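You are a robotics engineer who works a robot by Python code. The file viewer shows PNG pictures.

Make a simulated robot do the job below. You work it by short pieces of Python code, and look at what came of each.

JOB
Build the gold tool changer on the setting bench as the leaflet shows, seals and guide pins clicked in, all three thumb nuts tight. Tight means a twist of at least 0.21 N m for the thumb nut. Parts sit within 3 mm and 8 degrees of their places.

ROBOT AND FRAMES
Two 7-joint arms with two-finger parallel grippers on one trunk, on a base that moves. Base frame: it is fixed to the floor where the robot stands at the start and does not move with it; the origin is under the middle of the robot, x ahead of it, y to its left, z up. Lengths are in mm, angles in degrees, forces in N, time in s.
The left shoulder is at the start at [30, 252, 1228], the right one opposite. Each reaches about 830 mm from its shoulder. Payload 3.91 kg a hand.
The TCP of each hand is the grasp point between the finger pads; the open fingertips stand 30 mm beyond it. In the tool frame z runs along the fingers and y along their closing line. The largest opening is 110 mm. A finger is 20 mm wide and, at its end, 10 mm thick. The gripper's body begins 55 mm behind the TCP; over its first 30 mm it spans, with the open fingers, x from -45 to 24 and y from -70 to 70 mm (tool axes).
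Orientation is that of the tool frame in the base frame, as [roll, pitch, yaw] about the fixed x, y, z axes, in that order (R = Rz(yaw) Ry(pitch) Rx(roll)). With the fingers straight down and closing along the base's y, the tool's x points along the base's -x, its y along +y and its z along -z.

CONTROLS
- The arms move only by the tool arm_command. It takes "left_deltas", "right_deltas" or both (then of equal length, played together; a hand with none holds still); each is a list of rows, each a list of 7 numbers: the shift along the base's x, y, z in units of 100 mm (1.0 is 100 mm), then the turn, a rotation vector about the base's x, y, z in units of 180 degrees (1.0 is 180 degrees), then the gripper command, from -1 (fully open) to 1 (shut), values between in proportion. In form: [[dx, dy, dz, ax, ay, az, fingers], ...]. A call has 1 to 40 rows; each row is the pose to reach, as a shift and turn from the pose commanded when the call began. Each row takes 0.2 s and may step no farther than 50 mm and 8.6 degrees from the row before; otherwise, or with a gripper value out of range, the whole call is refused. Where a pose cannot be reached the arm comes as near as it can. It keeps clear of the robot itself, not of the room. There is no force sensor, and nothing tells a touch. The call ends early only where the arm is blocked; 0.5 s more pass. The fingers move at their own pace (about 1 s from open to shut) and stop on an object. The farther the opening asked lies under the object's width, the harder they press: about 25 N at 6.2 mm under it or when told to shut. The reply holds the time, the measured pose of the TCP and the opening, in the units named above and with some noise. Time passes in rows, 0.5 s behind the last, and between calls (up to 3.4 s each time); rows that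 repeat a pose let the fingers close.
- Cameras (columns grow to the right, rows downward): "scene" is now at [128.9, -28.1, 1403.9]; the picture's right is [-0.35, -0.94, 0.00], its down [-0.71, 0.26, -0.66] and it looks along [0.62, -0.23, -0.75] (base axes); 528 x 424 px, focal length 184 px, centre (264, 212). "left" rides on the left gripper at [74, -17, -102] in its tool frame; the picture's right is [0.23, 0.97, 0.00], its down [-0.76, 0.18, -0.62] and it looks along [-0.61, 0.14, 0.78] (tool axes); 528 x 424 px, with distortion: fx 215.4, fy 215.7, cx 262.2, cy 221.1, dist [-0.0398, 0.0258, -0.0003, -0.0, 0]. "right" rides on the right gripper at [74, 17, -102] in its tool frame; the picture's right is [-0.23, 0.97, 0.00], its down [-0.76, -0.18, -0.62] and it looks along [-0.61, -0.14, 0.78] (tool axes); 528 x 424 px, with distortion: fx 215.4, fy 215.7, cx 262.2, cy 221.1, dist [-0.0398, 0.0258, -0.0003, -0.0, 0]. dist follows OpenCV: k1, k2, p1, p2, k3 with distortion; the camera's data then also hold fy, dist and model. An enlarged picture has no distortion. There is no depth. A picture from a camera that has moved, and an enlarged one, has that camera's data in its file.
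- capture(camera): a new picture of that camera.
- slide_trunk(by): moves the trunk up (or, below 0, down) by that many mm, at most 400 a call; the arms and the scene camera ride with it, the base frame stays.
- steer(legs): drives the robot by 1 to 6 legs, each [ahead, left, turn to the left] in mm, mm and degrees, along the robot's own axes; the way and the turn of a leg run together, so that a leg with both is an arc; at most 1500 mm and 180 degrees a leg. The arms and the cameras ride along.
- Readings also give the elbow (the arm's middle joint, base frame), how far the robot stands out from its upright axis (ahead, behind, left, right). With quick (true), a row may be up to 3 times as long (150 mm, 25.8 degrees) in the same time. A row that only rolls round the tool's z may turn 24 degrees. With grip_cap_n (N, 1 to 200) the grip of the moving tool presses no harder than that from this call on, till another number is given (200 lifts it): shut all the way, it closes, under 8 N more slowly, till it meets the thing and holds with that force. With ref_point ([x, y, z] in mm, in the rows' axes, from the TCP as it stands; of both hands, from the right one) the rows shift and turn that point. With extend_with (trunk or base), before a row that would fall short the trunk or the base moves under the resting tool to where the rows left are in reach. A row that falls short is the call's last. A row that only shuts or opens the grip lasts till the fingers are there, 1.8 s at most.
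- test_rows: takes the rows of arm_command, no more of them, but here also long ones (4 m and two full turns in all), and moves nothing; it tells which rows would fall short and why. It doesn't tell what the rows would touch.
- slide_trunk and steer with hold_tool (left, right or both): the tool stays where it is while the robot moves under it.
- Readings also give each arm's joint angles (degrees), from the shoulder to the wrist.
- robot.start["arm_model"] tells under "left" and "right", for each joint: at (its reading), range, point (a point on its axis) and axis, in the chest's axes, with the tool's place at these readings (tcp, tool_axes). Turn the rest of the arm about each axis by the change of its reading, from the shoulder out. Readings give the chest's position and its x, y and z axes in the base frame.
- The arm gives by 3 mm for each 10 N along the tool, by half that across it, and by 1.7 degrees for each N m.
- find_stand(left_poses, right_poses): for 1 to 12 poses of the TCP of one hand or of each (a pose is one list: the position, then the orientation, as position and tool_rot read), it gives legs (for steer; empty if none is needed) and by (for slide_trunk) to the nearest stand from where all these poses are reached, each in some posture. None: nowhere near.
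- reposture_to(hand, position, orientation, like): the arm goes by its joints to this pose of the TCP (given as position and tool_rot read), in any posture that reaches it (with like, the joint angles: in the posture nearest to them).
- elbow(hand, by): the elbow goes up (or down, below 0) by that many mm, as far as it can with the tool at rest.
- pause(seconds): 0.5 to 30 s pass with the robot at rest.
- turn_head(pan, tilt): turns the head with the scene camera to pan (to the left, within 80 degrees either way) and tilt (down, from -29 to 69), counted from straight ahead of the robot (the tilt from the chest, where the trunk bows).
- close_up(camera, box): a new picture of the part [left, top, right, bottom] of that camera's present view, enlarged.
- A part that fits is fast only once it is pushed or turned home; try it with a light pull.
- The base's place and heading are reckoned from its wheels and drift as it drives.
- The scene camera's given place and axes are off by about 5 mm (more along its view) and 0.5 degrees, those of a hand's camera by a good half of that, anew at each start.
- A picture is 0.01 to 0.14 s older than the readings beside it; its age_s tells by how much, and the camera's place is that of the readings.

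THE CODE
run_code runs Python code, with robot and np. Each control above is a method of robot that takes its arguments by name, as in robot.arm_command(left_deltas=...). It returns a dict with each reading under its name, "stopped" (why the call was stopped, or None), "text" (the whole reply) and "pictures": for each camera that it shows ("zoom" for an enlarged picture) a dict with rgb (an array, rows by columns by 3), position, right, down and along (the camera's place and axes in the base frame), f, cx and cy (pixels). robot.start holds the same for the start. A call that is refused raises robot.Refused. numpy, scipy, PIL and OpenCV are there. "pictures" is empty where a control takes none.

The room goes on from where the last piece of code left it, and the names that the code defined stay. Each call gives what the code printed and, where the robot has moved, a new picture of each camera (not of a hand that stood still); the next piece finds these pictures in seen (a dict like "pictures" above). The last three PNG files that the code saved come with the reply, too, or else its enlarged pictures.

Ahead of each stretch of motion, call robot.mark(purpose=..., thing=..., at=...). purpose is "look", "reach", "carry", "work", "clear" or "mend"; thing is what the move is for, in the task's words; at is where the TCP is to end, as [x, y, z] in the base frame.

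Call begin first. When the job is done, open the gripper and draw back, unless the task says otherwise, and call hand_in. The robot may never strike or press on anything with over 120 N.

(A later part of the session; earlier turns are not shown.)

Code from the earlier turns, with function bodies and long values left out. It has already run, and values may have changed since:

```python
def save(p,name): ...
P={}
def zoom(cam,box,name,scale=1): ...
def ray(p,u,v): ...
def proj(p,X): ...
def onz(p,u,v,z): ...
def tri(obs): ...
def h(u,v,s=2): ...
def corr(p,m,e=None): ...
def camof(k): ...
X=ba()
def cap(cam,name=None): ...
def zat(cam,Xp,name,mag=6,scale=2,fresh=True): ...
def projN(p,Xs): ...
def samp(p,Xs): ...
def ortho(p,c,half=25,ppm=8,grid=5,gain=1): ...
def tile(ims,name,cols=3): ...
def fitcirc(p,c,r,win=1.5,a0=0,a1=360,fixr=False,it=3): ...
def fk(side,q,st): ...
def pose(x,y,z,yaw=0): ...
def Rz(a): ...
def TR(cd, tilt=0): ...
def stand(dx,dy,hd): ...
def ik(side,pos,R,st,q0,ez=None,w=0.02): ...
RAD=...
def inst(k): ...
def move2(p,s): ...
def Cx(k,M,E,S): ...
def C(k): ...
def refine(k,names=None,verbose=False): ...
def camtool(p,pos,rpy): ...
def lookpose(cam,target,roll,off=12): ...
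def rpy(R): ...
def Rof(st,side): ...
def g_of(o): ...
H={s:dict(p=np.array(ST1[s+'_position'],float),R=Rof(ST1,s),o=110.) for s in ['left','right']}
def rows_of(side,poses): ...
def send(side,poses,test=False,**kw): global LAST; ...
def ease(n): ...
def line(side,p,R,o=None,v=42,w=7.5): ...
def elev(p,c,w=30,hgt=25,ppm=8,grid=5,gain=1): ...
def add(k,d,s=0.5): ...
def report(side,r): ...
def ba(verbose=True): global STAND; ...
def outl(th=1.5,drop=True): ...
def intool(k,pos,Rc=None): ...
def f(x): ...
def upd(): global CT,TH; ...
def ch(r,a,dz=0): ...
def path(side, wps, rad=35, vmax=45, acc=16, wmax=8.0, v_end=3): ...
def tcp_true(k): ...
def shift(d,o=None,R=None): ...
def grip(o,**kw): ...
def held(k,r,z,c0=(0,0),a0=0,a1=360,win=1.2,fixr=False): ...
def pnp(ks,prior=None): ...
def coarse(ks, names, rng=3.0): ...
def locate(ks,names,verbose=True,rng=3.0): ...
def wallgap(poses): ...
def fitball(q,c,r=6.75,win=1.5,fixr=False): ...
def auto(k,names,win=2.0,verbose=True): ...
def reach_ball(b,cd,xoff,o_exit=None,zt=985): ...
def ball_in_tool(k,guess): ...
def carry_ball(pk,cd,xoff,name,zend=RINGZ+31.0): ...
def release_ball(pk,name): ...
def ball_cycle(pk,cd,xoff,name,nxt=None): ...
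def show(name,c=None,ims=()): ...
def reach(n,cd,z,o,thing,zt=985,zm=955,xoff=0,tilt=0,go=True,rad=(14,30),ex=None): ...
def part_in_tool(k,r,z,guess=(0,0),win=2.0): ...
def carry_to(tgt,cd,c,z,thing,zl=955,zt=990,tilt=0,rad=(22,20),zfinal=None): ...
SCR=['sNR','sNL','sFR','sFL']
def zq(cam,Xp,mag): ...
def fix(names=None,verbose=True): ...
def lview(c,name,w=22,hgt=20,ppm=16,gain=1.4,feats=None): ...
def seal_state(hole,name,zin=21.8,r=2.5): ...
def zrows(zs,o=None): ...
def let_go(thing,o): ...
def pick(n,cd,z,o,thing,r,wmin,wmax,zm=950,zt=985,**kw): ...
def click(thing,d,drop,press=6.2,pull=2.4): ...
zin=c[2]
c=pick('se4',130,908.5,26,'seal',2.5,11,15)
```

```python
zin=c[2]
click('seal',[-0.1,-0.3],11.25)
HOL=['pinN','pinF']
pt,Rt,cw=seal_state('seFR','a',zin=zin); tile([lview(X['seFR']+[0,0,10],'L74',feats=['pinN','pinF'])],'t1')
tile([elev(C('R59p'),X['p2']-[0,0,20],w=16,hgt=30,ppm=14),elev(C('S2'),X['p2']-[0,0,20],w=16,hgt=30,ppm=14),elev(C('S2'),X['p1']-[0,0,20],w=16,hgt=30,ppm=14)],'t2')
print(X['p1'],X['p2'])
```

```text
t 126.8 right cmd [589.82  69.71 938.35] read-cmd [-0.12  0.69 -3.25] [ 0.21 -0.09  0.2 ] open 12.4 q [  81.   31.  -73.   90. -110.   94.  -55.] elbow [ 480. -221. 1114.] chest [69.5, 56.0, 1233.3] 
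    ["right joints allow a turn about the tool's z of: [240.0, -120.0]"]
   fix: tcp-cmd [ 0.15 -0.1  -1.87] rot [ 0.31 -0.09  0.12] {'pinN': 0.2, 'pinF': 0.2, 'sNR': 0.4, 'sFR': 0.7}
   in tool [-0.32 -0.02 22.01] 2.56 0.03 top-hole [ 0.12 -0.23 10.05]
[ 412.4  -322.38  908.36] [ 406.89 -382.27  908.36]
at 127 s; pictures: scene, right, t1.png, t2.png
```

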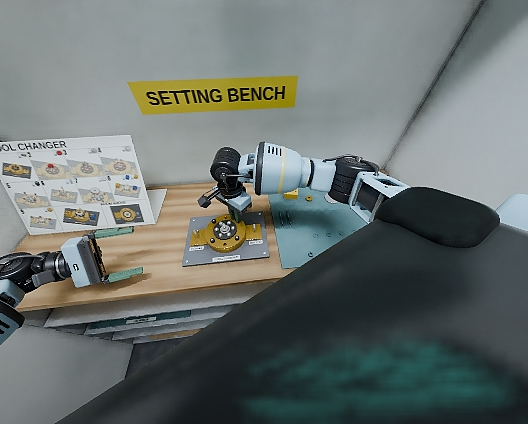

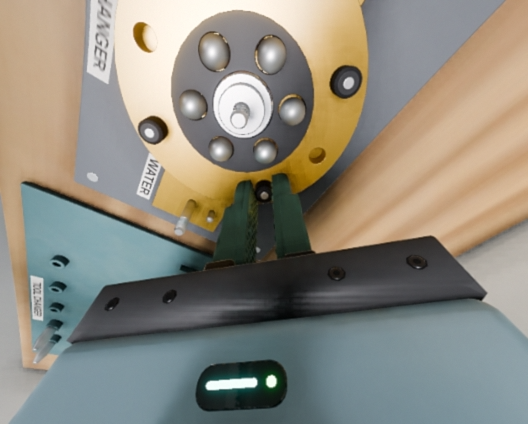

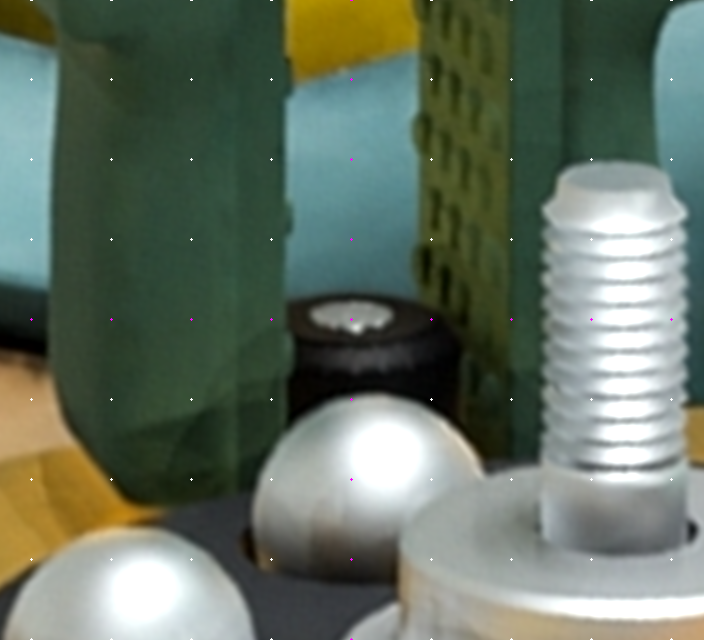

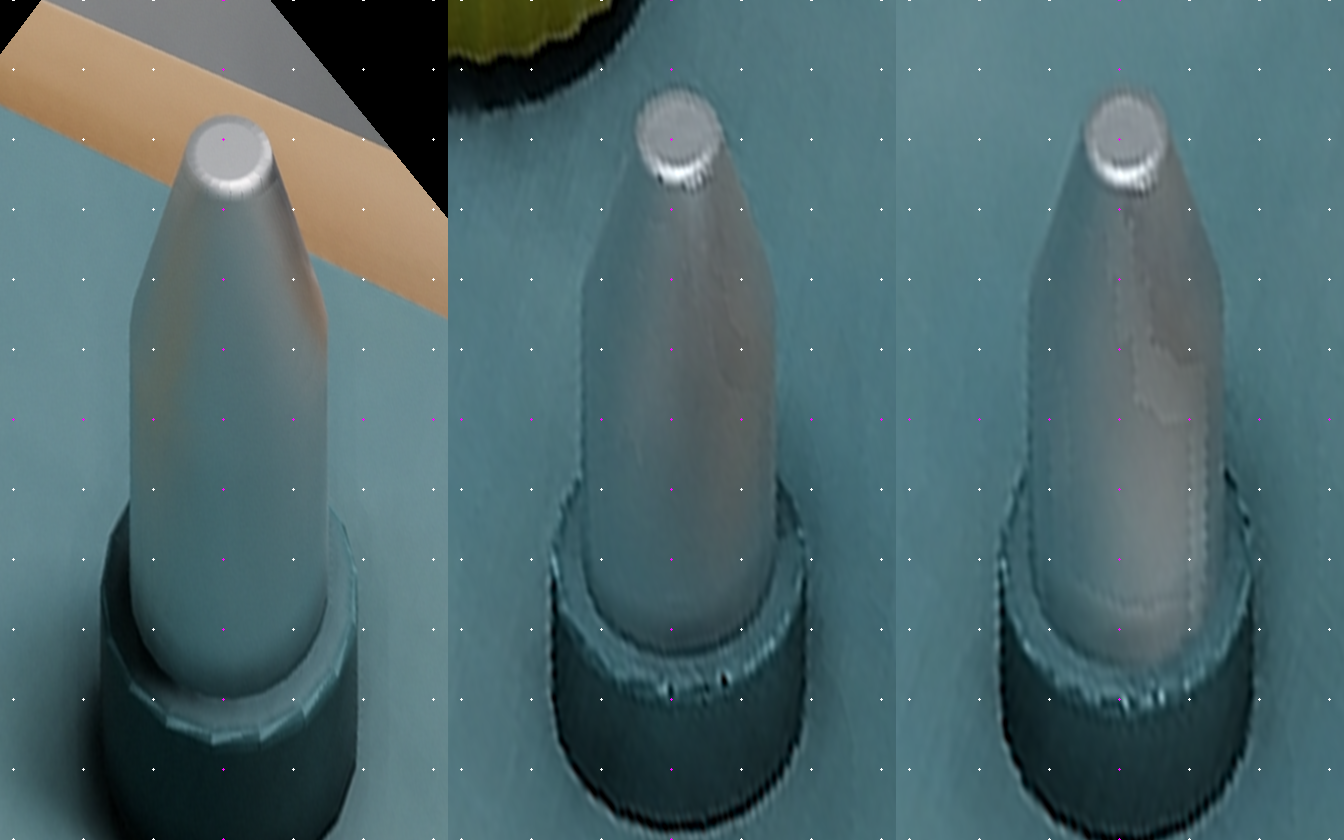

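```python
let_go('seal',21)
reach('p1',160,912.5,28,'guide pin',zm=965)
zat('right',X['p1']-[0,0,15],'R75',mag=3.5); print(part_in_tool('R75',3.0,4.1), part_in_tool('R75',9.1,34.0,win=1.5))
```

```text
t 127.5 right cmd [589.82  69.71 938.35] read-cmd [ 0.28 -0.11 -0.75] [ 0.27 -0.17 -0.2 ] open 20.5 q [  81.   31.  -73.   90. -110.   94.  -55.] elbow [ 483. -222. 1112.] chest [69.2, 55.8, 1233.6] 
    ["right joints allow a turn about the tool's z of: [240.0, -120.0]"]
17 rows, wall gap 206.0 every row is in reach
t 131.3 right cmd [ 412.4  -322.38  912.5 ] read-cmd [ 1.7   1.48 -0.7 ] [ 0.03  0.09 -0.1 ] open 27.4 q [  62.  108.  -84.  133. -107.   56. -109.] elbow [ 232. -500. 1280.] chest [68.9, 55.8, 1233.7] 
    ["right joints allow a turn about the tool's z of: [280.0, -60.0]"]
(array([-0.78, -0.52,  4.1 ]), 3.02, 0.02) (array([-0.96, -0.71, 34.  ]), 9.05, 0.24)
at 131 s; pictures: scene, right, R75.png
```

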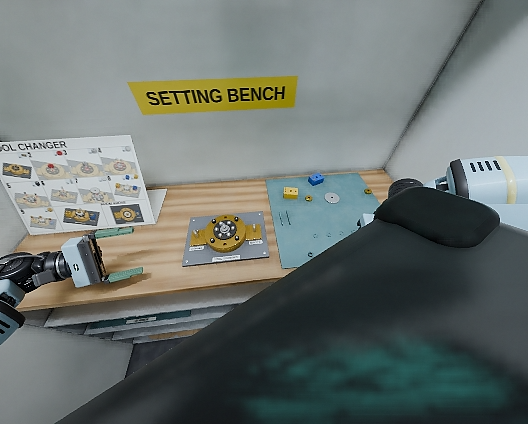

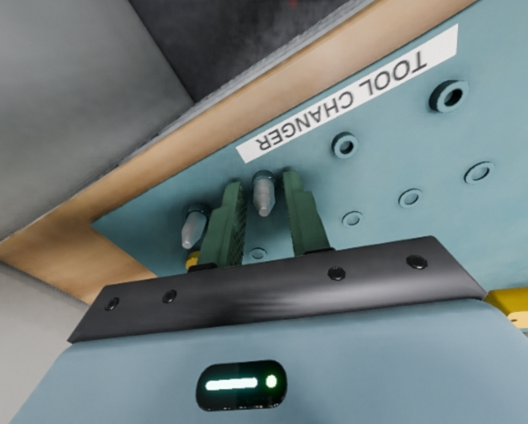

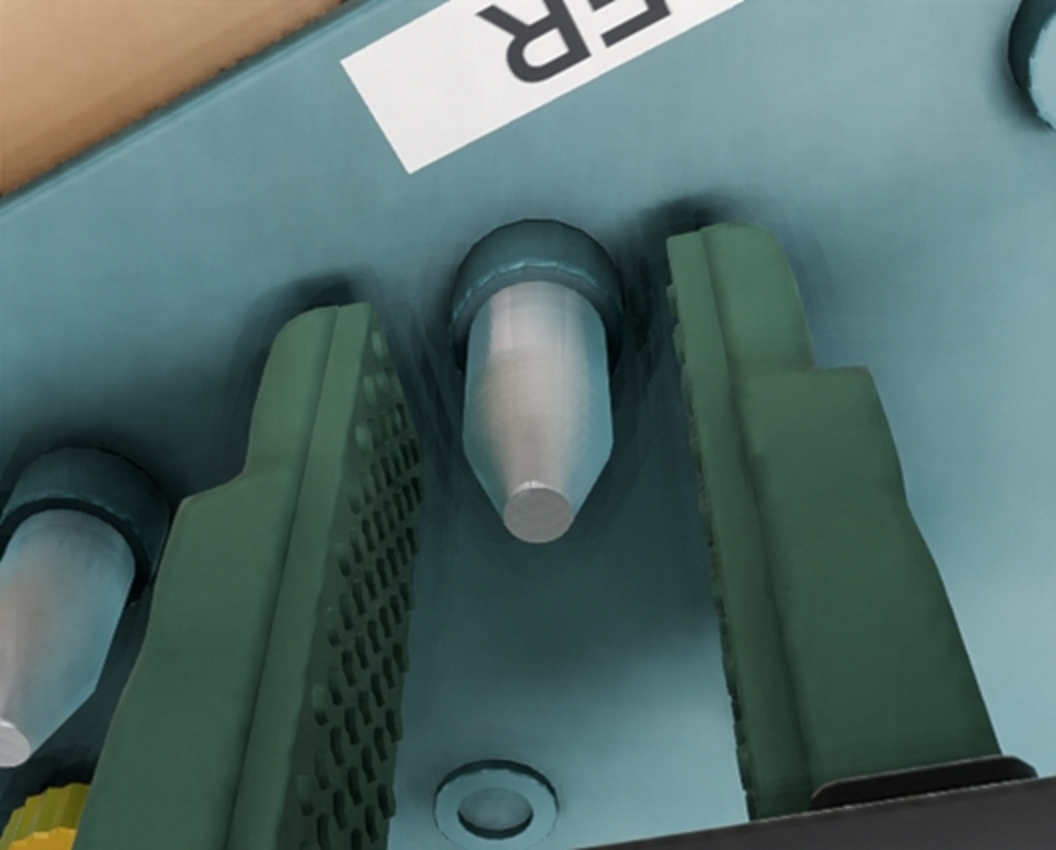

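```python
def grip_at(dy,wmax,dx=0):
    p=H['right']['p']+H['right']['R']@np.array([dx,dy,0]); rep=send('right',[(p,H['right']['R'],0)])
    if rep['right_opening']>wmax: rep=grip(0)
    return rep
rep=grip_at(-0.5,14.5)
zat('right',X['p1']-[0,0,15],'R76',mag=3.5); c,rr,e=part_in_tool('R76',3.0,4.1); print(c,rr,e)
assert 11<rep['right_opening']<15
carry_to(X['pinF'],175,c,951.0,'guide pin',zl=965,zt=995,zfinal=938.4)
pt,Rt,cw=seal_state('pinF','a',zin=4.1,r=3.0); tile([lview(X['pinF']+[0,0,10],'L77',feats=['pinN','pinF'])],'t1')
zat('right',X['pinF']+[0,0,15],'R77',mag=4)
```

```text
t 131.9 right cmd [ 412.23 -322.85  912.5 ] read-cmd [-0.03 -0.15 -1.8 ] [ 0.03  0.09 -0.1 ] open 12.5 q [  62.  108.  -84.  133. -107.   56. -109.] elbow [ 232. -500. 1280.] chest [68.9, 55.8, 1233.7] 
    ["right joints allow a turn about the tool's z of: [280.0, -60.0]"]
[-0.77 -0.2   4.1 ] 3.03 0.02
17 rows, wall gap 205.9 every row is in reach
t 135.8 right cmd [608.59 106.47 951.  ] read-cmd [ 0.11  0.23 -0.5 ] [0.21 0.08 0.1 ] open 12.5 q [  84.   24.  -73.   80. -110.   94. -102.] elbow [ 490. -179. 1127.] chest [68.3, 55.5, 1234.1] 
    ["right joints allow a turn about the tool's z of: [290.0, -70.0]"]
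   fix: tcp-cmd [-0.25 -0.27  0.37] rot [ 0.26  0.11 -0.02] {'pinF': 0.6, 'sFR': 0.2, 'sFL': 0.2}
   in tool [-0.79 -0.14  4.1 ] 3.02 0.01 top-hole [-0.23 -0.2  42.86]
at 136 s; pictures: scene, right, R76.png, t1.png, R77.png
```

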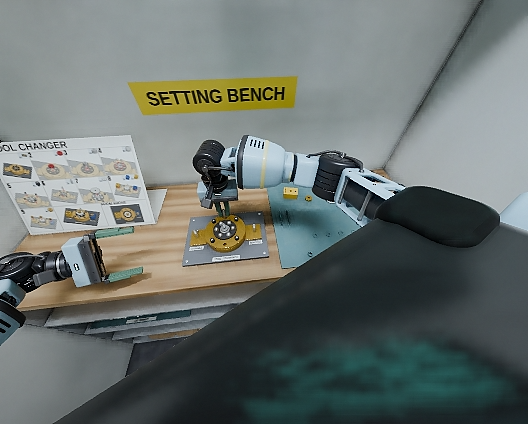

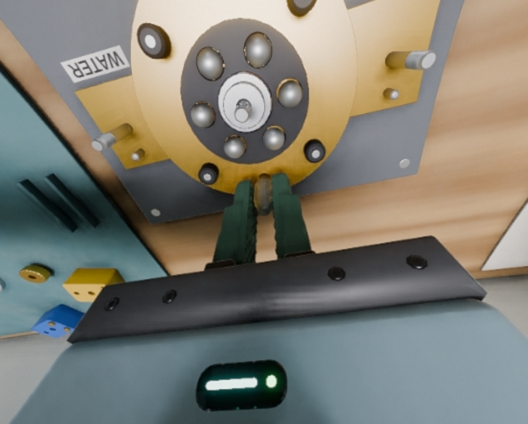

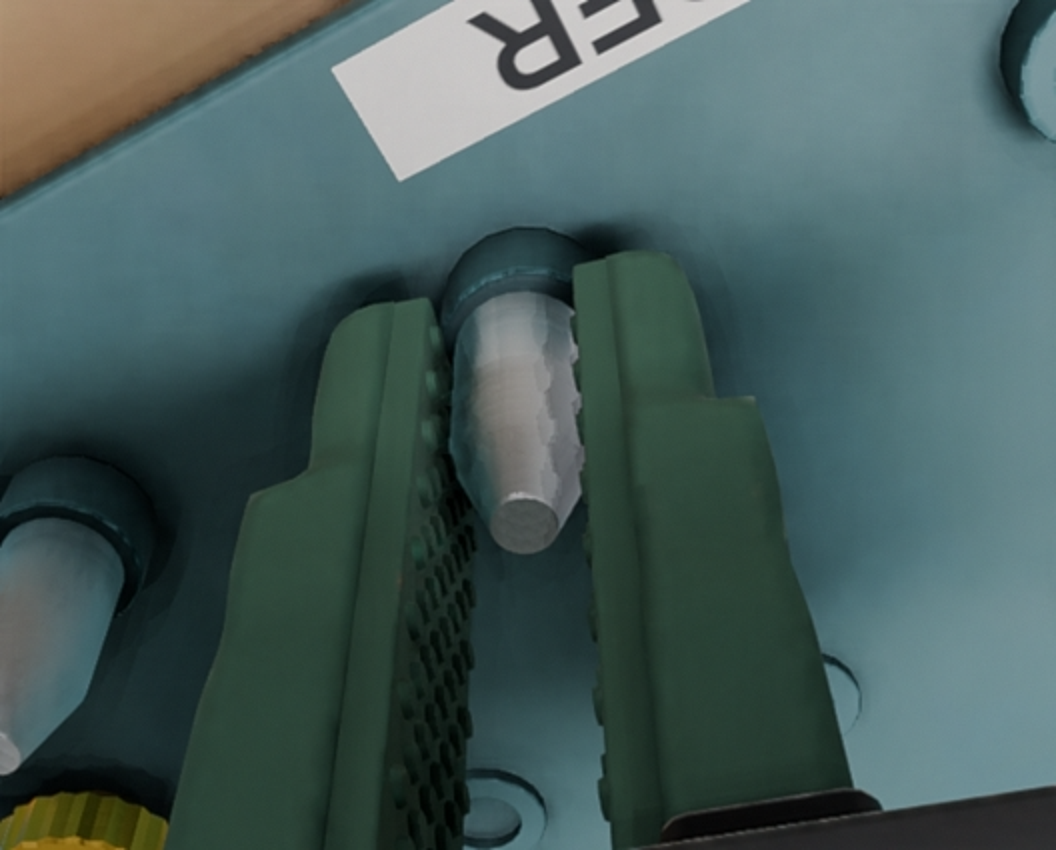

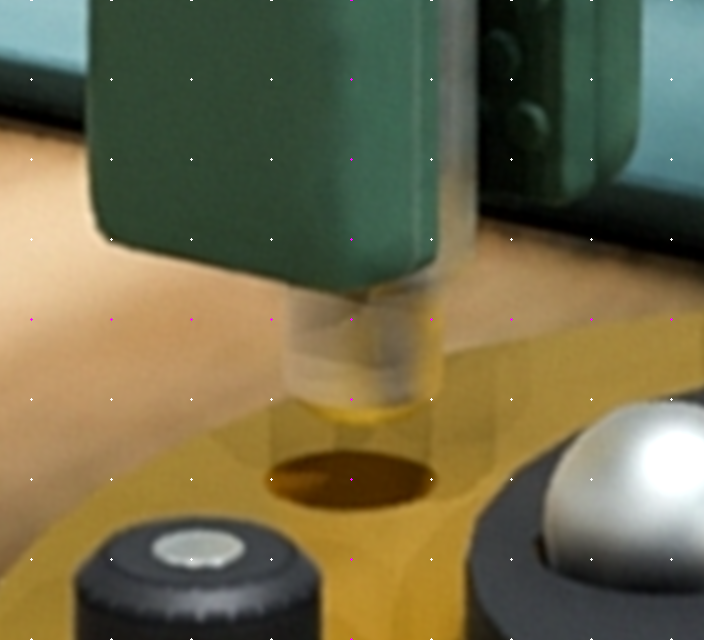

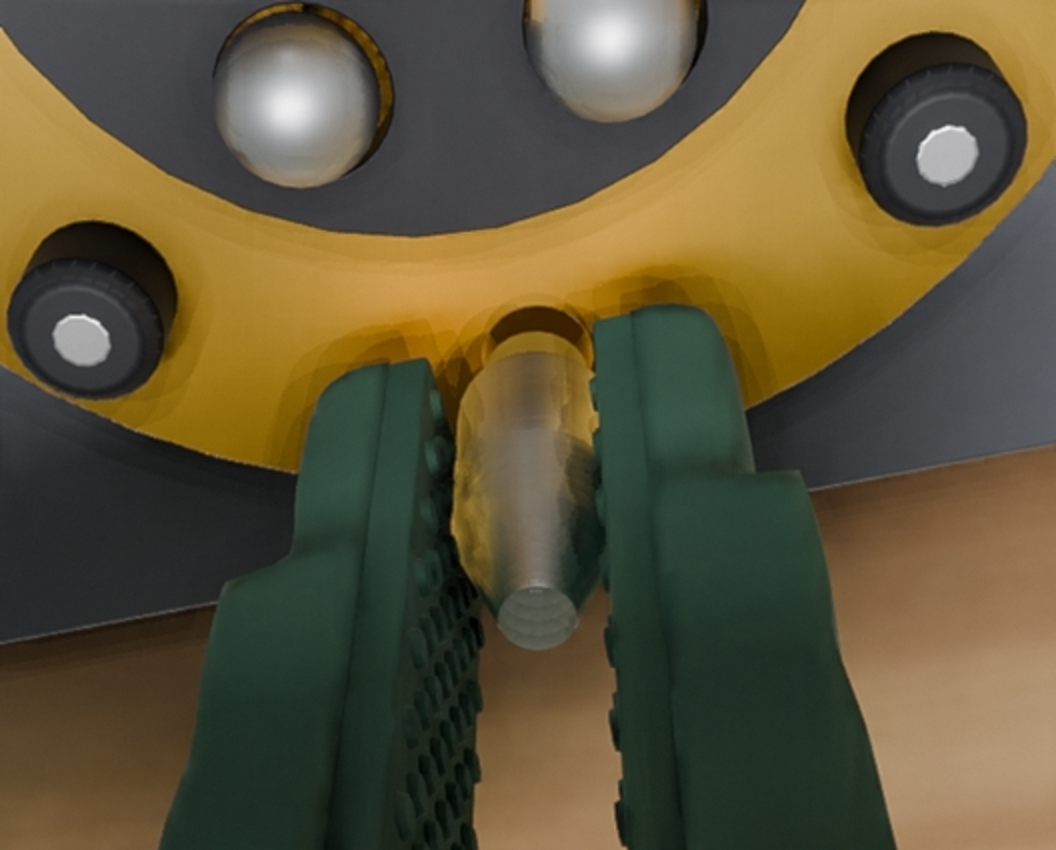

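```python
click('guide pin',[0.75,0.15],13.6)
HOL=['pinN']
pt,Rt,cw=seal_state('pinF','a',zin=4.1,r=3.0); tile([lview(X['pinF']+[0,0,10],'L78',feats=['pinN','sNL'])],'t1')
zat('right',X['pinF']+[0,0,15],'R78',mag=4)
```

```text
t 138.4 right cmd [609.34 106.62 939.8 ] read-cmd [ 0.46  1.18 -0.9 ] [-0.01 -0.1  -0.  ] open 12.5 q [  84.   24.  -74.   80. -110.   93. -103.] elbow [ 489. -178. 1123.] chest [68.0, 54.7, 1232.6] 
    ["right joints allow a turn about the tool's z of: [290.0, -70.0]"]
   fix: tcp-cmd [ 0.72 -0.33 -0.85] rot [ 0.19  0.01 -0.11] {'sFR': 0.0, 'sFL': 0.0}
   in tool [-3.05 -0.41  4.1 ] 3.05 0.03 top-hole [ 3.73 -0.59 30.44]
at 138 s; pictures: scene, right, t1.png, R78.png
```

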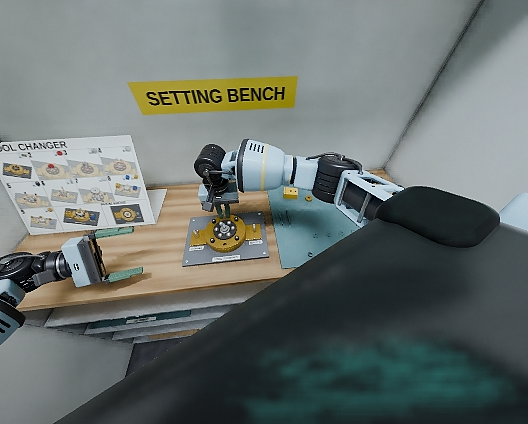

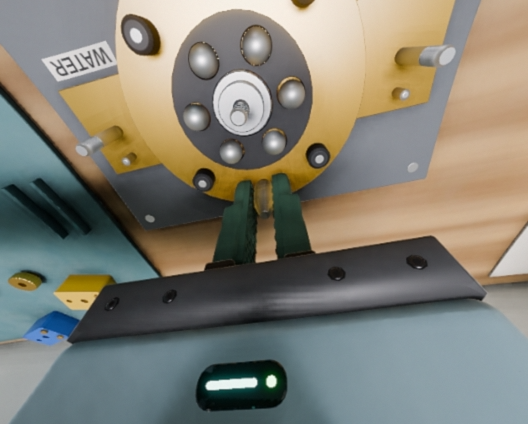

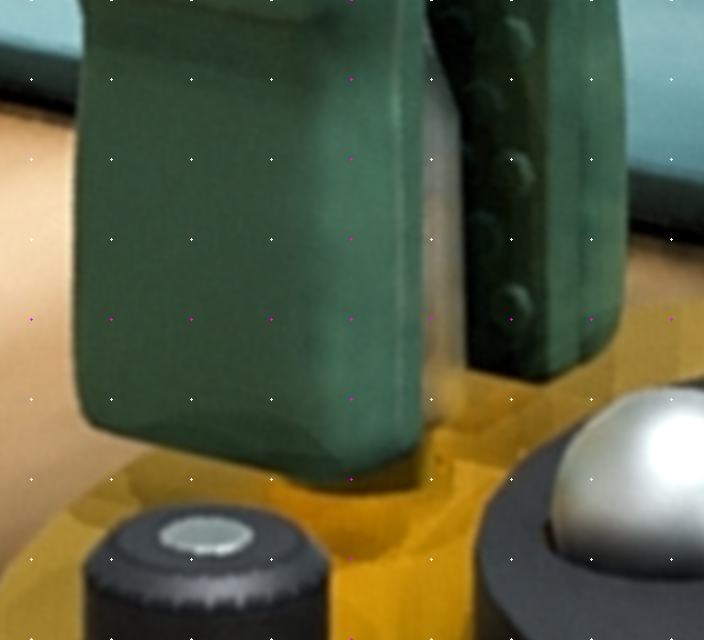

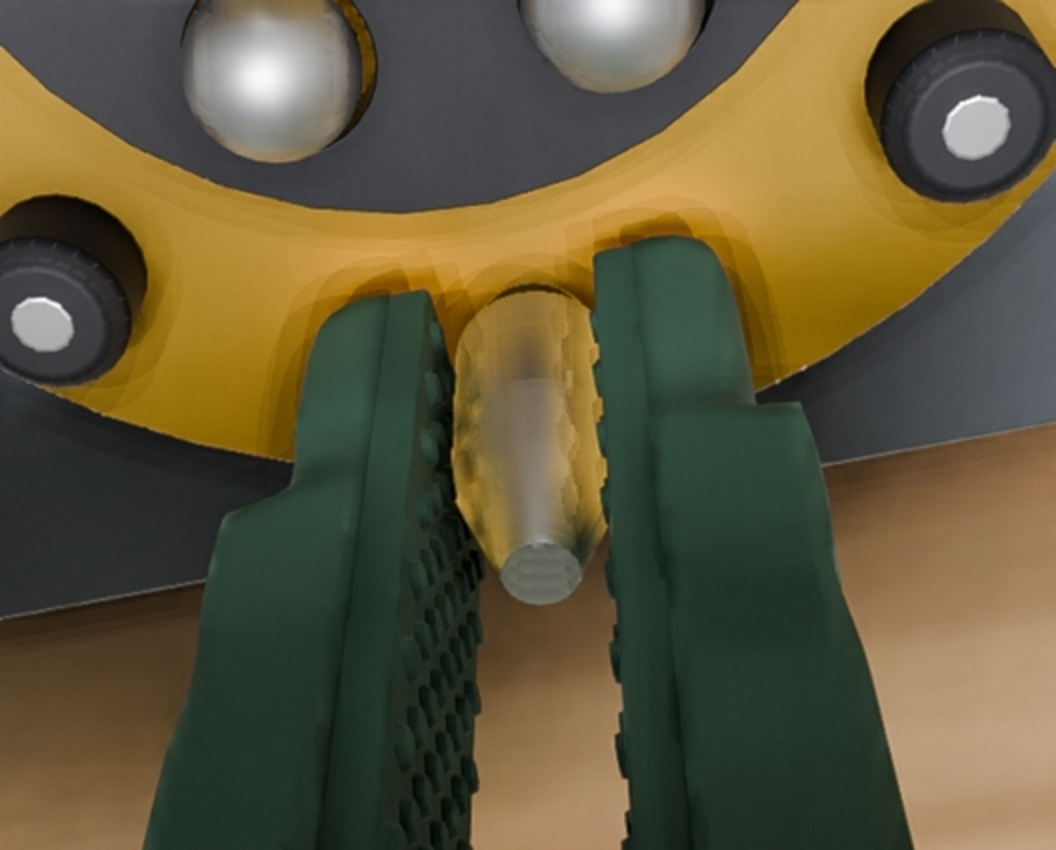

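```python
def calib_dots(k):
    for n in ['seNR','seNL','seFR','seFL']:
        c,rr,e=fitcirc(C(k),X[n]+[0,0,10.1],2.53,win=1.2); print(n,c-X[n],rr,e); 
        if e<0.1: X['d'+n]=c; RAD['d'+n]=2.53
locate('S73',['pinN','pinF']+SCR); 
for n in ['seNR','seNL','seFL']: print(n,fitcirc(C('S73'),X[n]+[0,0,10.1],2.53,win=1.0)[0]-X[n])
for n in ['seNR','seNL','seFR','seFL']: X['d'+n]=X[n]+[0,0,10.1]; RAD['d'+n]=2.53
DOTS=['dseNR','dseNL','dseFR','dseFL']
for n in ['stC','stS','stW']: RAD[n]=3.0
robot.mark(purpose='mend',thing='guide pin',at=(H['right']['p']+[0,0,6]).tolist())
send('right',zrows([941.5,944.0,945.6]))
def lview(c,name,w=22,hgt=20,ppm=16,gain=1.4,feats=None):
    cap('left'); k=zq('left',c,6); P[name]=P[k]; q=C(name); q.update(LPOSE); return elev(q,c,w=w,hgt=hgt,ppm=ppm,gain=gain)
q=C('L65'); LPOSE={a:q[a] for a in ['position','right','down','along']}
pt,Rt=fix(SCR+DOTS+['pinN','pinF']); k=zq('right',H['right']['p']-[0,0,15],4); print(part_in_tool(k,3.0,0.3))
tile([lview(X['pinF']+[0,0,14],'L79',hgt=26)],'t1'); zat('right',X['pinF']+[0,0,15],'R79',mag=4)
```

```text
['S73'] shift [-0.75 -0.75] err [-0.37 -0.52  0.27 -0.   -0.03  0.  ] res {'pinN': 0.1, 'pinF': 0.0, 'sNR': 0.2, 'sFR': 0.2}
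seNR [ 0.22  0.07 10.1 ]
seNL [ 0.18  0.03 10.1 ]
seFL [ 0.28  0.1  10.1 ]
t 139.5 right cmd [609.34 106.62 945.6 ] read-cmd [0.16 0.48 0.7 ] [0.22 0.18 0.1 ] open 12.5 q [  84.   24.  -74.   80. -110.   94. -103.] elbow [ 489. -176. 1124.] chest [67.5, 54.7, 1232.8] 
    ["right joints allow a turn about the tool's z of: [290.0, -70.0]"]
   fix: tcp-cmd [-0.62  0.14  0.1 ] rot [ 0.25  0.09 -0.01] {'sFR': 0.3, 'dseFR': 0.2, 'sFL': 0.2, 'dseNR': 0.2, 'dseFL': 0.2, 'pinF': 0.4}
(array([-0.21,  0.18,  0.3 ]), 2.94, 0.03)
at 139 s; pictures: scene, right, t1.png, R79.png
```

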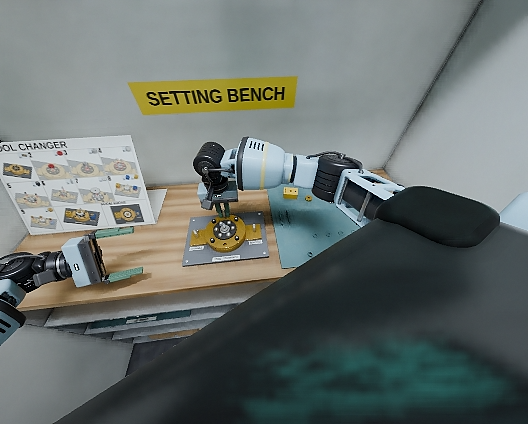

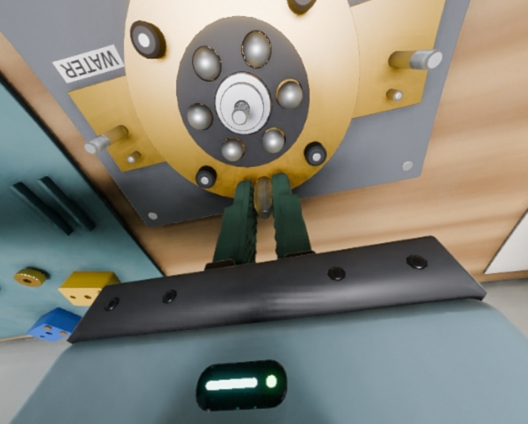

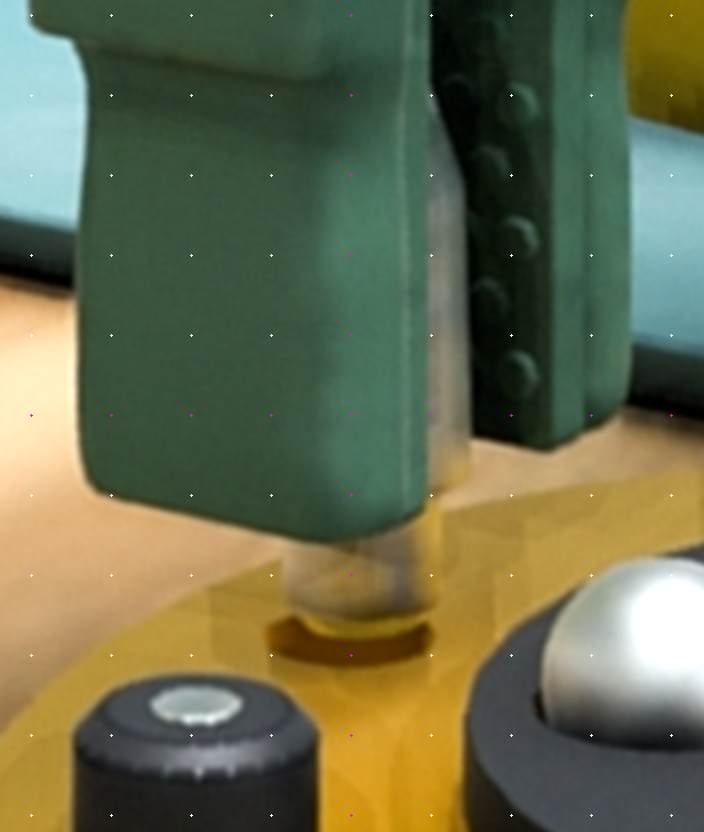

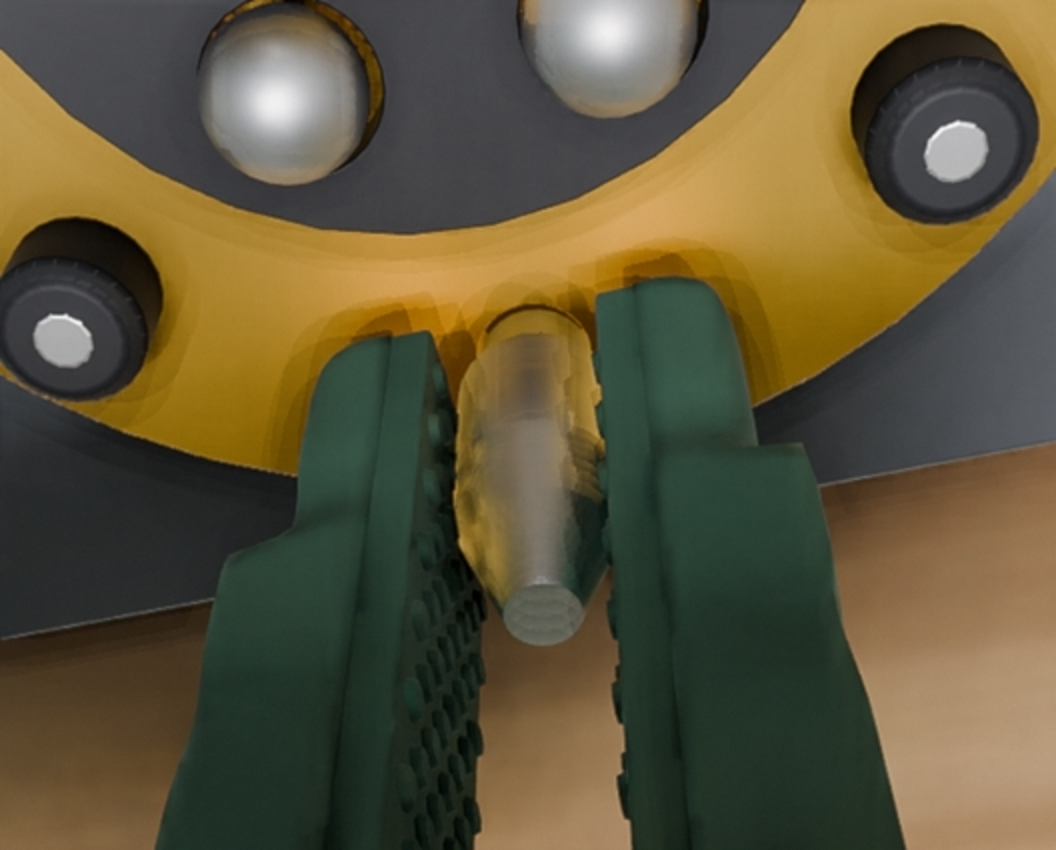

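```python
robot.mark(purpose='work',thing='guide pin',at=[610.0,106.4,935.2])
send('right',path('right',[shift([0.65,-0.25,-0.8]),shift([0.65,-0.25,-11.9])],rad=0.5,vmax=3,acc=3,v_end=1))
pt,Rt=fix(SCR+DOTS+['pinN']); k=zq('right',H['right']['p']-[0,0,15],4); print(pt,part_in_tool(k,3.0,1.2))
tile([lview(X['pinF']+[0,0,14],'L80',hgt=26)],'t1'); zat('right',X['pinF']+[0,0,15],'R80',mag=4)
```

```text
t 140.5 right cmd [609.99 106.37 933.7 ] read-cmd [0.21 0.33 5.5 ] [0.21 0.08 0.1 ] open 12.5 q [  84.   24.  -74.   79. -110.   93. -103.] elbow [ 487. -176. 1124.] chest [66.2, 54.1, 1235.1] 
    ["right joints allow a turn about the tool's z of: [290.0, -70.0]"]
   fix: tcp-cmd [-0.03 -0.25  6.56] rot [ 0.3   0.01 -0.06] {'sFR': 0.3, 'dseFR': 0.1, 'sFL': 0.0, 'dseNR': 0.2, 'dseFL': 0.4}
[609.96 106.12 940.26] (array([-0.88,  0.01,  1.2 ]), 2.97, 0.03)
at 141 s; pictures: scene, right, t1.png, R80.png
```

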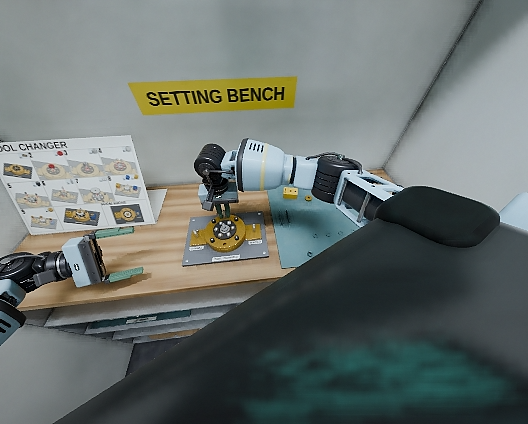

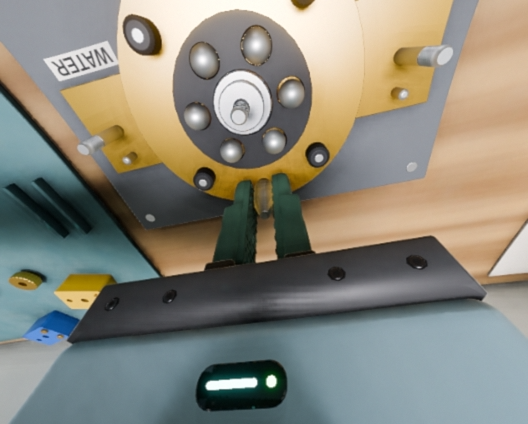

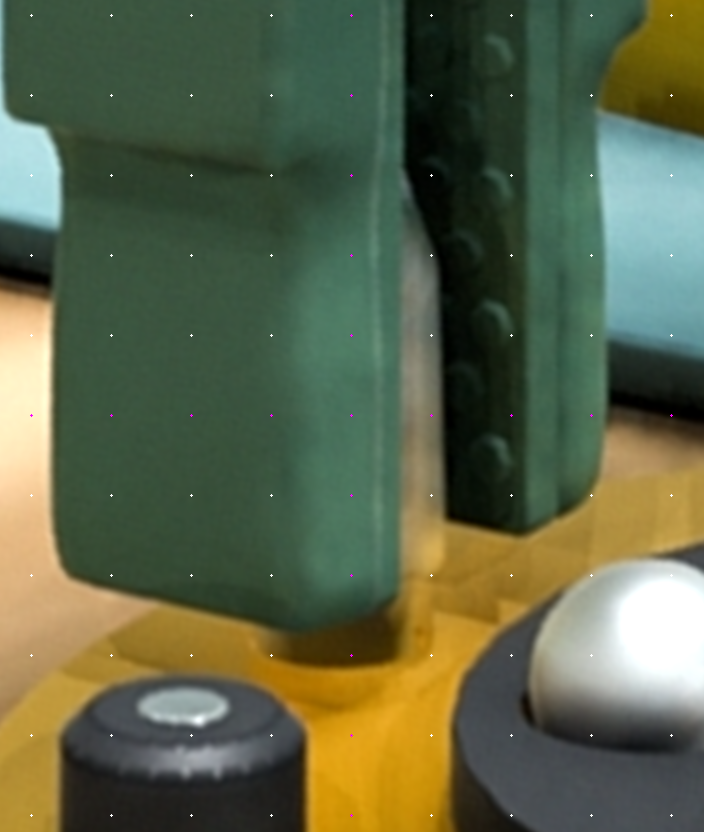

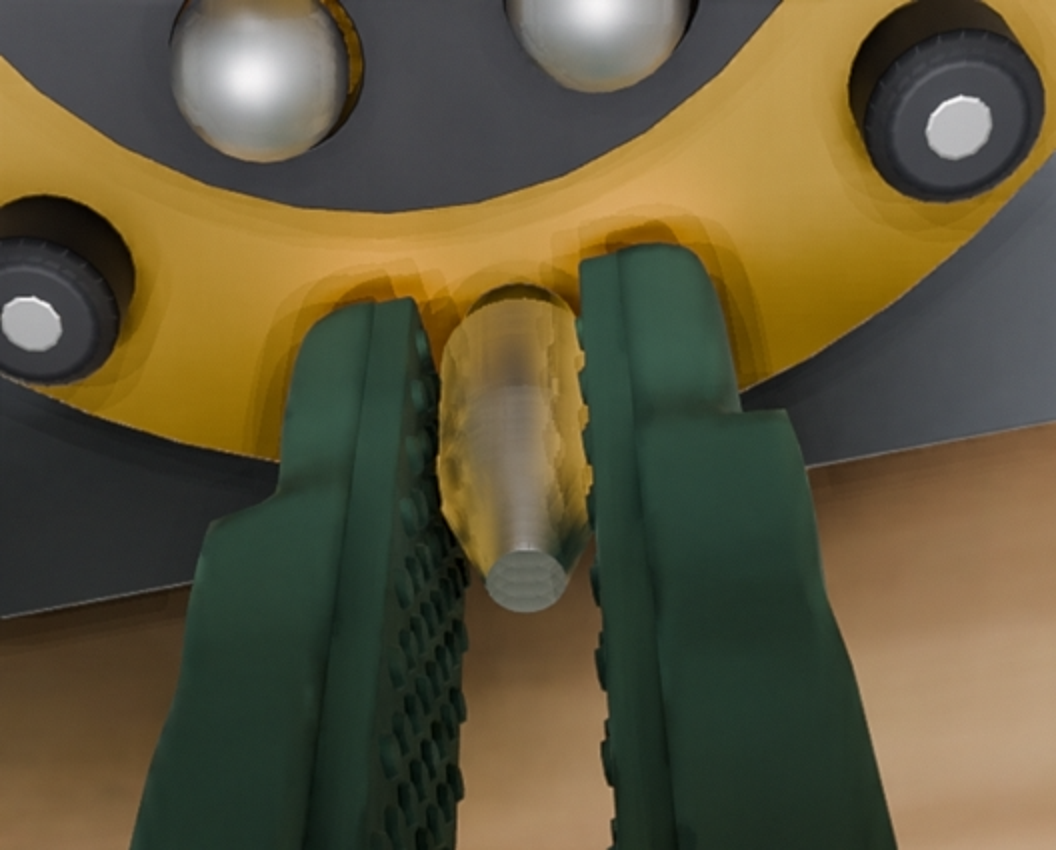

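```python
def pin_state(hole,name,zin):
    pt,Rt=fix(SCR+DOTS+[n for n in HOL if n!=hole]); k=zq('right',H['right']['p']-[0,0,15],4); c,rr,e=part_in_tool(k,3.0,zin); print('   tcp',pt,'in tool',c,rr,e); return pt,Rt,c
send('right',zrows([932.8,931.9,931.9]))
pin_state('pinF','a',1.2)
tile([lview(X['pinF']+[0,0,14],'L81',hgt=26)],'t1')
```

```text
t 141.2 right cmd [609.99 106.37 931.9 ] read-cmd [-0.49 -0.27  6.1 ] [0.21 0.08 0.1 ] open 12.5 q [  84.   24.  -74.   79. -110.   93. -103.] elbow [ 487. -176. 1124.] chest [66.0, 54.1, 1235.0] 
    ["right joints allow a turn about the tool's z of: [290.0, -70.0]"]
   fix: tcp-cmd [-0.02 -0.21  7.59] rot [ 0.28  0.01 -0.06] {'sFR': 0.2, 'dseFR': 0.1, 'sFL': 0.0, 'dseNR': 0.2, 'dseFL': 0.3}
   tcp [609.97 106.16 939.49] in tool [-0.88  0.02  1.2 ] 2.96 0.04
at 141 s; pictures: scene, t1.png
```

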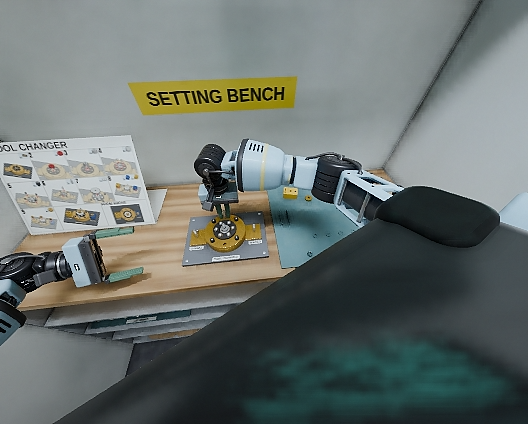

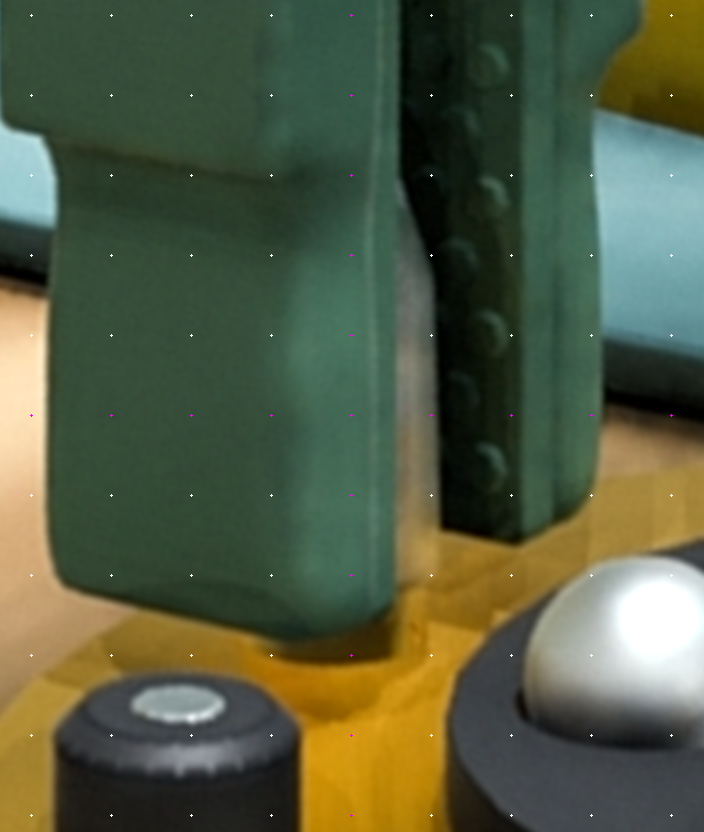

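```python
robot.mark(purpose='work',thing='guide pin',at=[609.6,106.3,965.0])
send('right',zrows([935.5,939.2,939.2])+zrows([939.2],o=20))
pt,Rt,c=pin_state('pinF','a',1.2)
tile([lview(X['pinF']+[0,0,16],'L82',hgt=26)],'t1'); zat('right',X['pinF']+[0,0,15],'R82',mag=4)
```

```text
t 142.3 right cmd [609.99 106.37 939.2 ] read-cmd [-0.09  1.43  0.7 ] [0.12 0.19 0.1 ] open 19.7 q [  84.   24.  -74.   79. -110.   93. -103.] elbow [ 488. -177. 1123.] chest [68.2, 54.9, 1234.0] 
    ["right joints allow a turn about the tool's z of: [290.0, -70.0]"]
   fix: tcp-cmd [0.33 1.05 0.79] rot [ 0.12  0.1  -0.04] {'sFR': 0.2, 'dseFR': 0.1, 'sFL': 0.1, 'dseNR': 0.1, 'dseFL': 0.3}
   tcp [610.32 107.43 939.99] in tool [-0.33 -1.09  1.2 ] 2.96 0.04
at 142 s; pictures: scene, right, t1.png, R82.png
```

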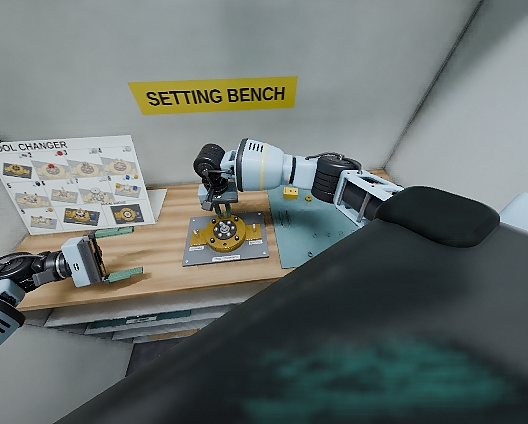

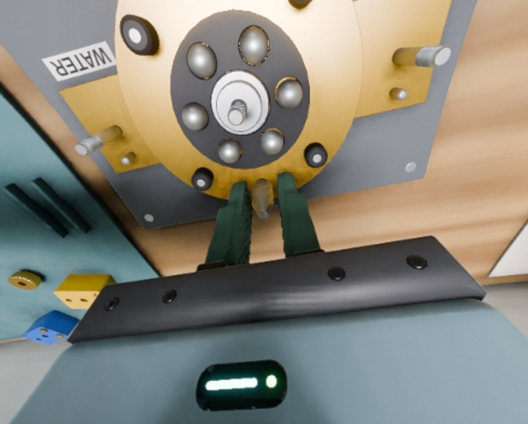

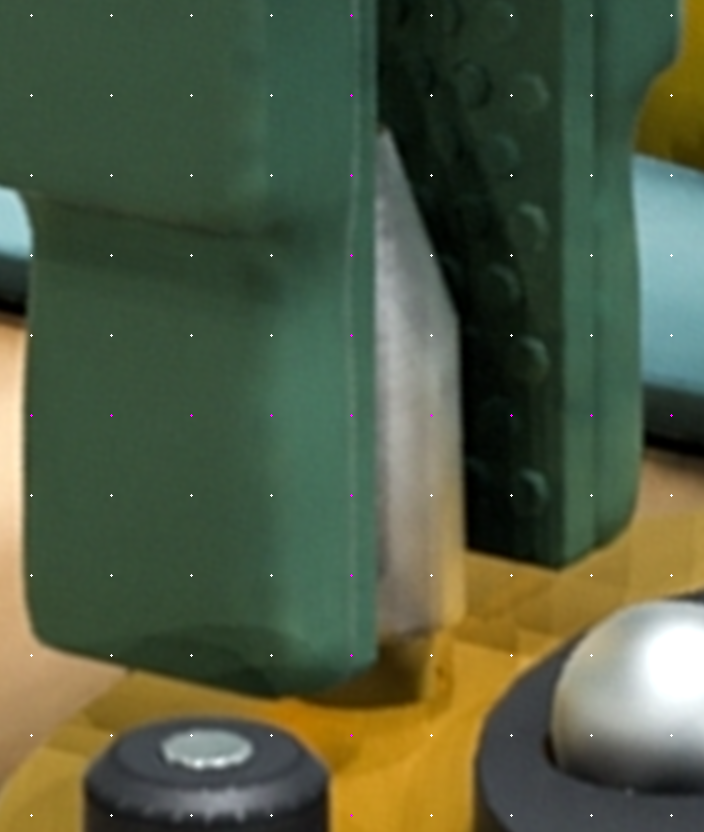

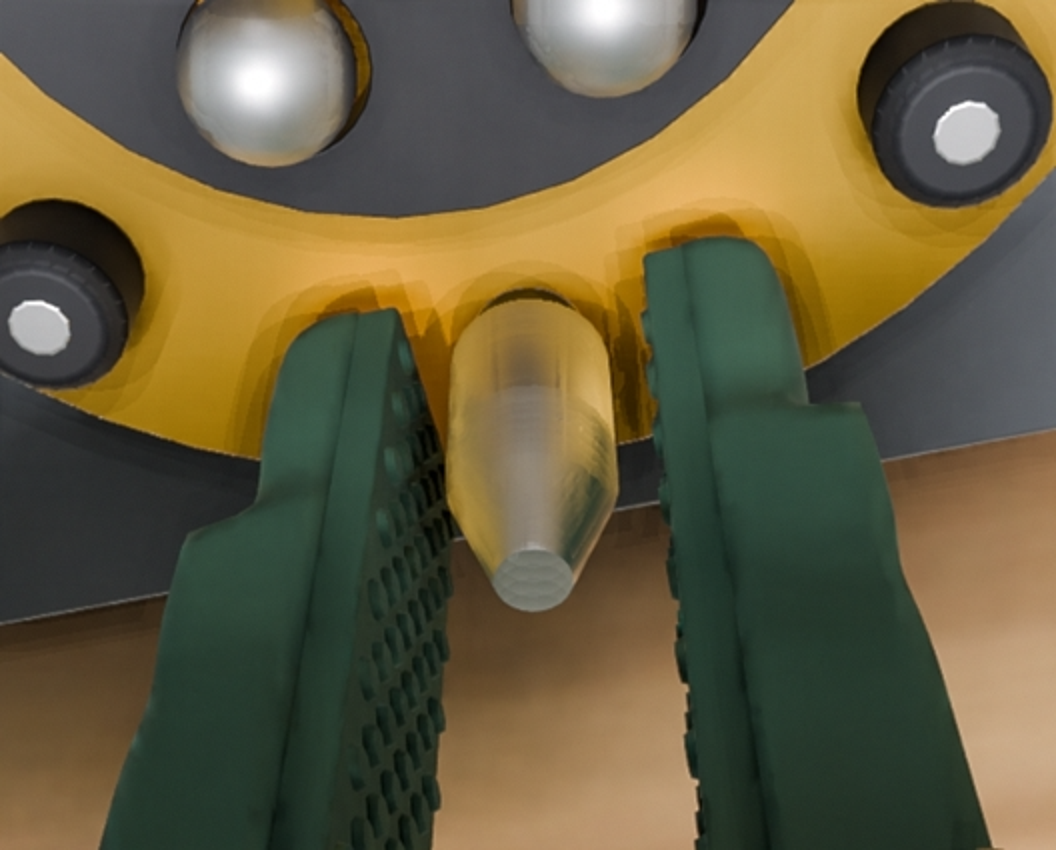

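```python
send('right',path('right',[((610.0,106.0,965.0),None,20)],vmax=14,acc=8))
pt,Rt=fix(SCR+DOTS+['pinN']); k=zq('right',H['right']['p']-[0,0,26],5); c,rr,e=part_in_tool(k,3.0,pt[2]-938.8); print(pt,c,rr,e)
rep=grip_at(c[1] if abs(c[1])>0.3 else 0,10.5)
pt,Rt=fix(SCR+DOTS+['pinN']); k=zq('right',H['right']['p']-[0,0,26],5); c,rr,e=part_in_tool(k,3.0,pt[2]-938.8); print(pt,c,rr,e)
zin=c[2]; ia=lview(X['pinF']+[0,0,20],'L83',hgt=26)
if 5<rep['right_opening']<11:
    z0=H['right']['p'][2]
    send('right',zrows([z0-2.5,z0-5.5,z0-8,z0-10,z0-12,z0-13.5,z0-14.7,z0-14.7]))
    pt,Rt=fix(SCR+DOTS+['pinN']); k=zq('right',H['right']['p']-[0,0,26],5); print(pt,part_in_tool(k,3.0,zin))
    tile([ia,lview(X['pinF']+[0,0,20],'L84',hgt=26)],'t1'); zat('right',X['pinF']+[0,0,20],'R84',mag=4)
```

```text
t 143.3 right cmd [610. 106. 965.] read-cmd [ 0.2  0.8 -1.2] [ 0.12  0.19 -0.  ] open 19.7 q [  86.   24.  -73.   81. -108.   96. -102.] elbow [ 494. -174. 1135.] chest [68.1, 54.8, 1234.1] 
    ["right joints allow a turn about the tool's z of: [280.0, -70.0]"]
   fix: tcp-cmd [-0.11  0.47  0.8 ] rot [ 0.14  0.14 -0.08] {'sFR': 0.2, 'dseFR': 0.1, 'sFL': 0.1, 'dseNR': 0.2, 'dseFL': 0.3}
[609.89 106.47 965.8 ] [-1.02 -0.16 27.  ] 2.83 0.12
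t 144.0 right cmd [610. 106. 965.] read-cmd [-0.2  1.8  4. ] [ 0.21  0.08 -0.  ] open 0.0 q [  86.   24.  -73.   81. -108.   96. -102.] elbow [ 494. -179. 1136.] chest [67.7, 55.3, 1234.6] 
    ["right joints allow a turn about the tool's z of: [280.0, -70.0]"]
   fix: tcp-cmd [-0.1   0.74  3.3 ] rot [ 0.23  0.07 -0.08] {'sFR': 0.4, 'dseFR': 0.0, 'sFL': 0.1, 'dseNR': 0.1, 'dseFL': 0.3}
[609.9  106.74 968.3 ] [-0.18 -1.8  29.5 ] 2.6 0.19
at 144 s; pictures: scene, right, 532_zoom.png, 533_zoom.png, 535_zoom.png
```

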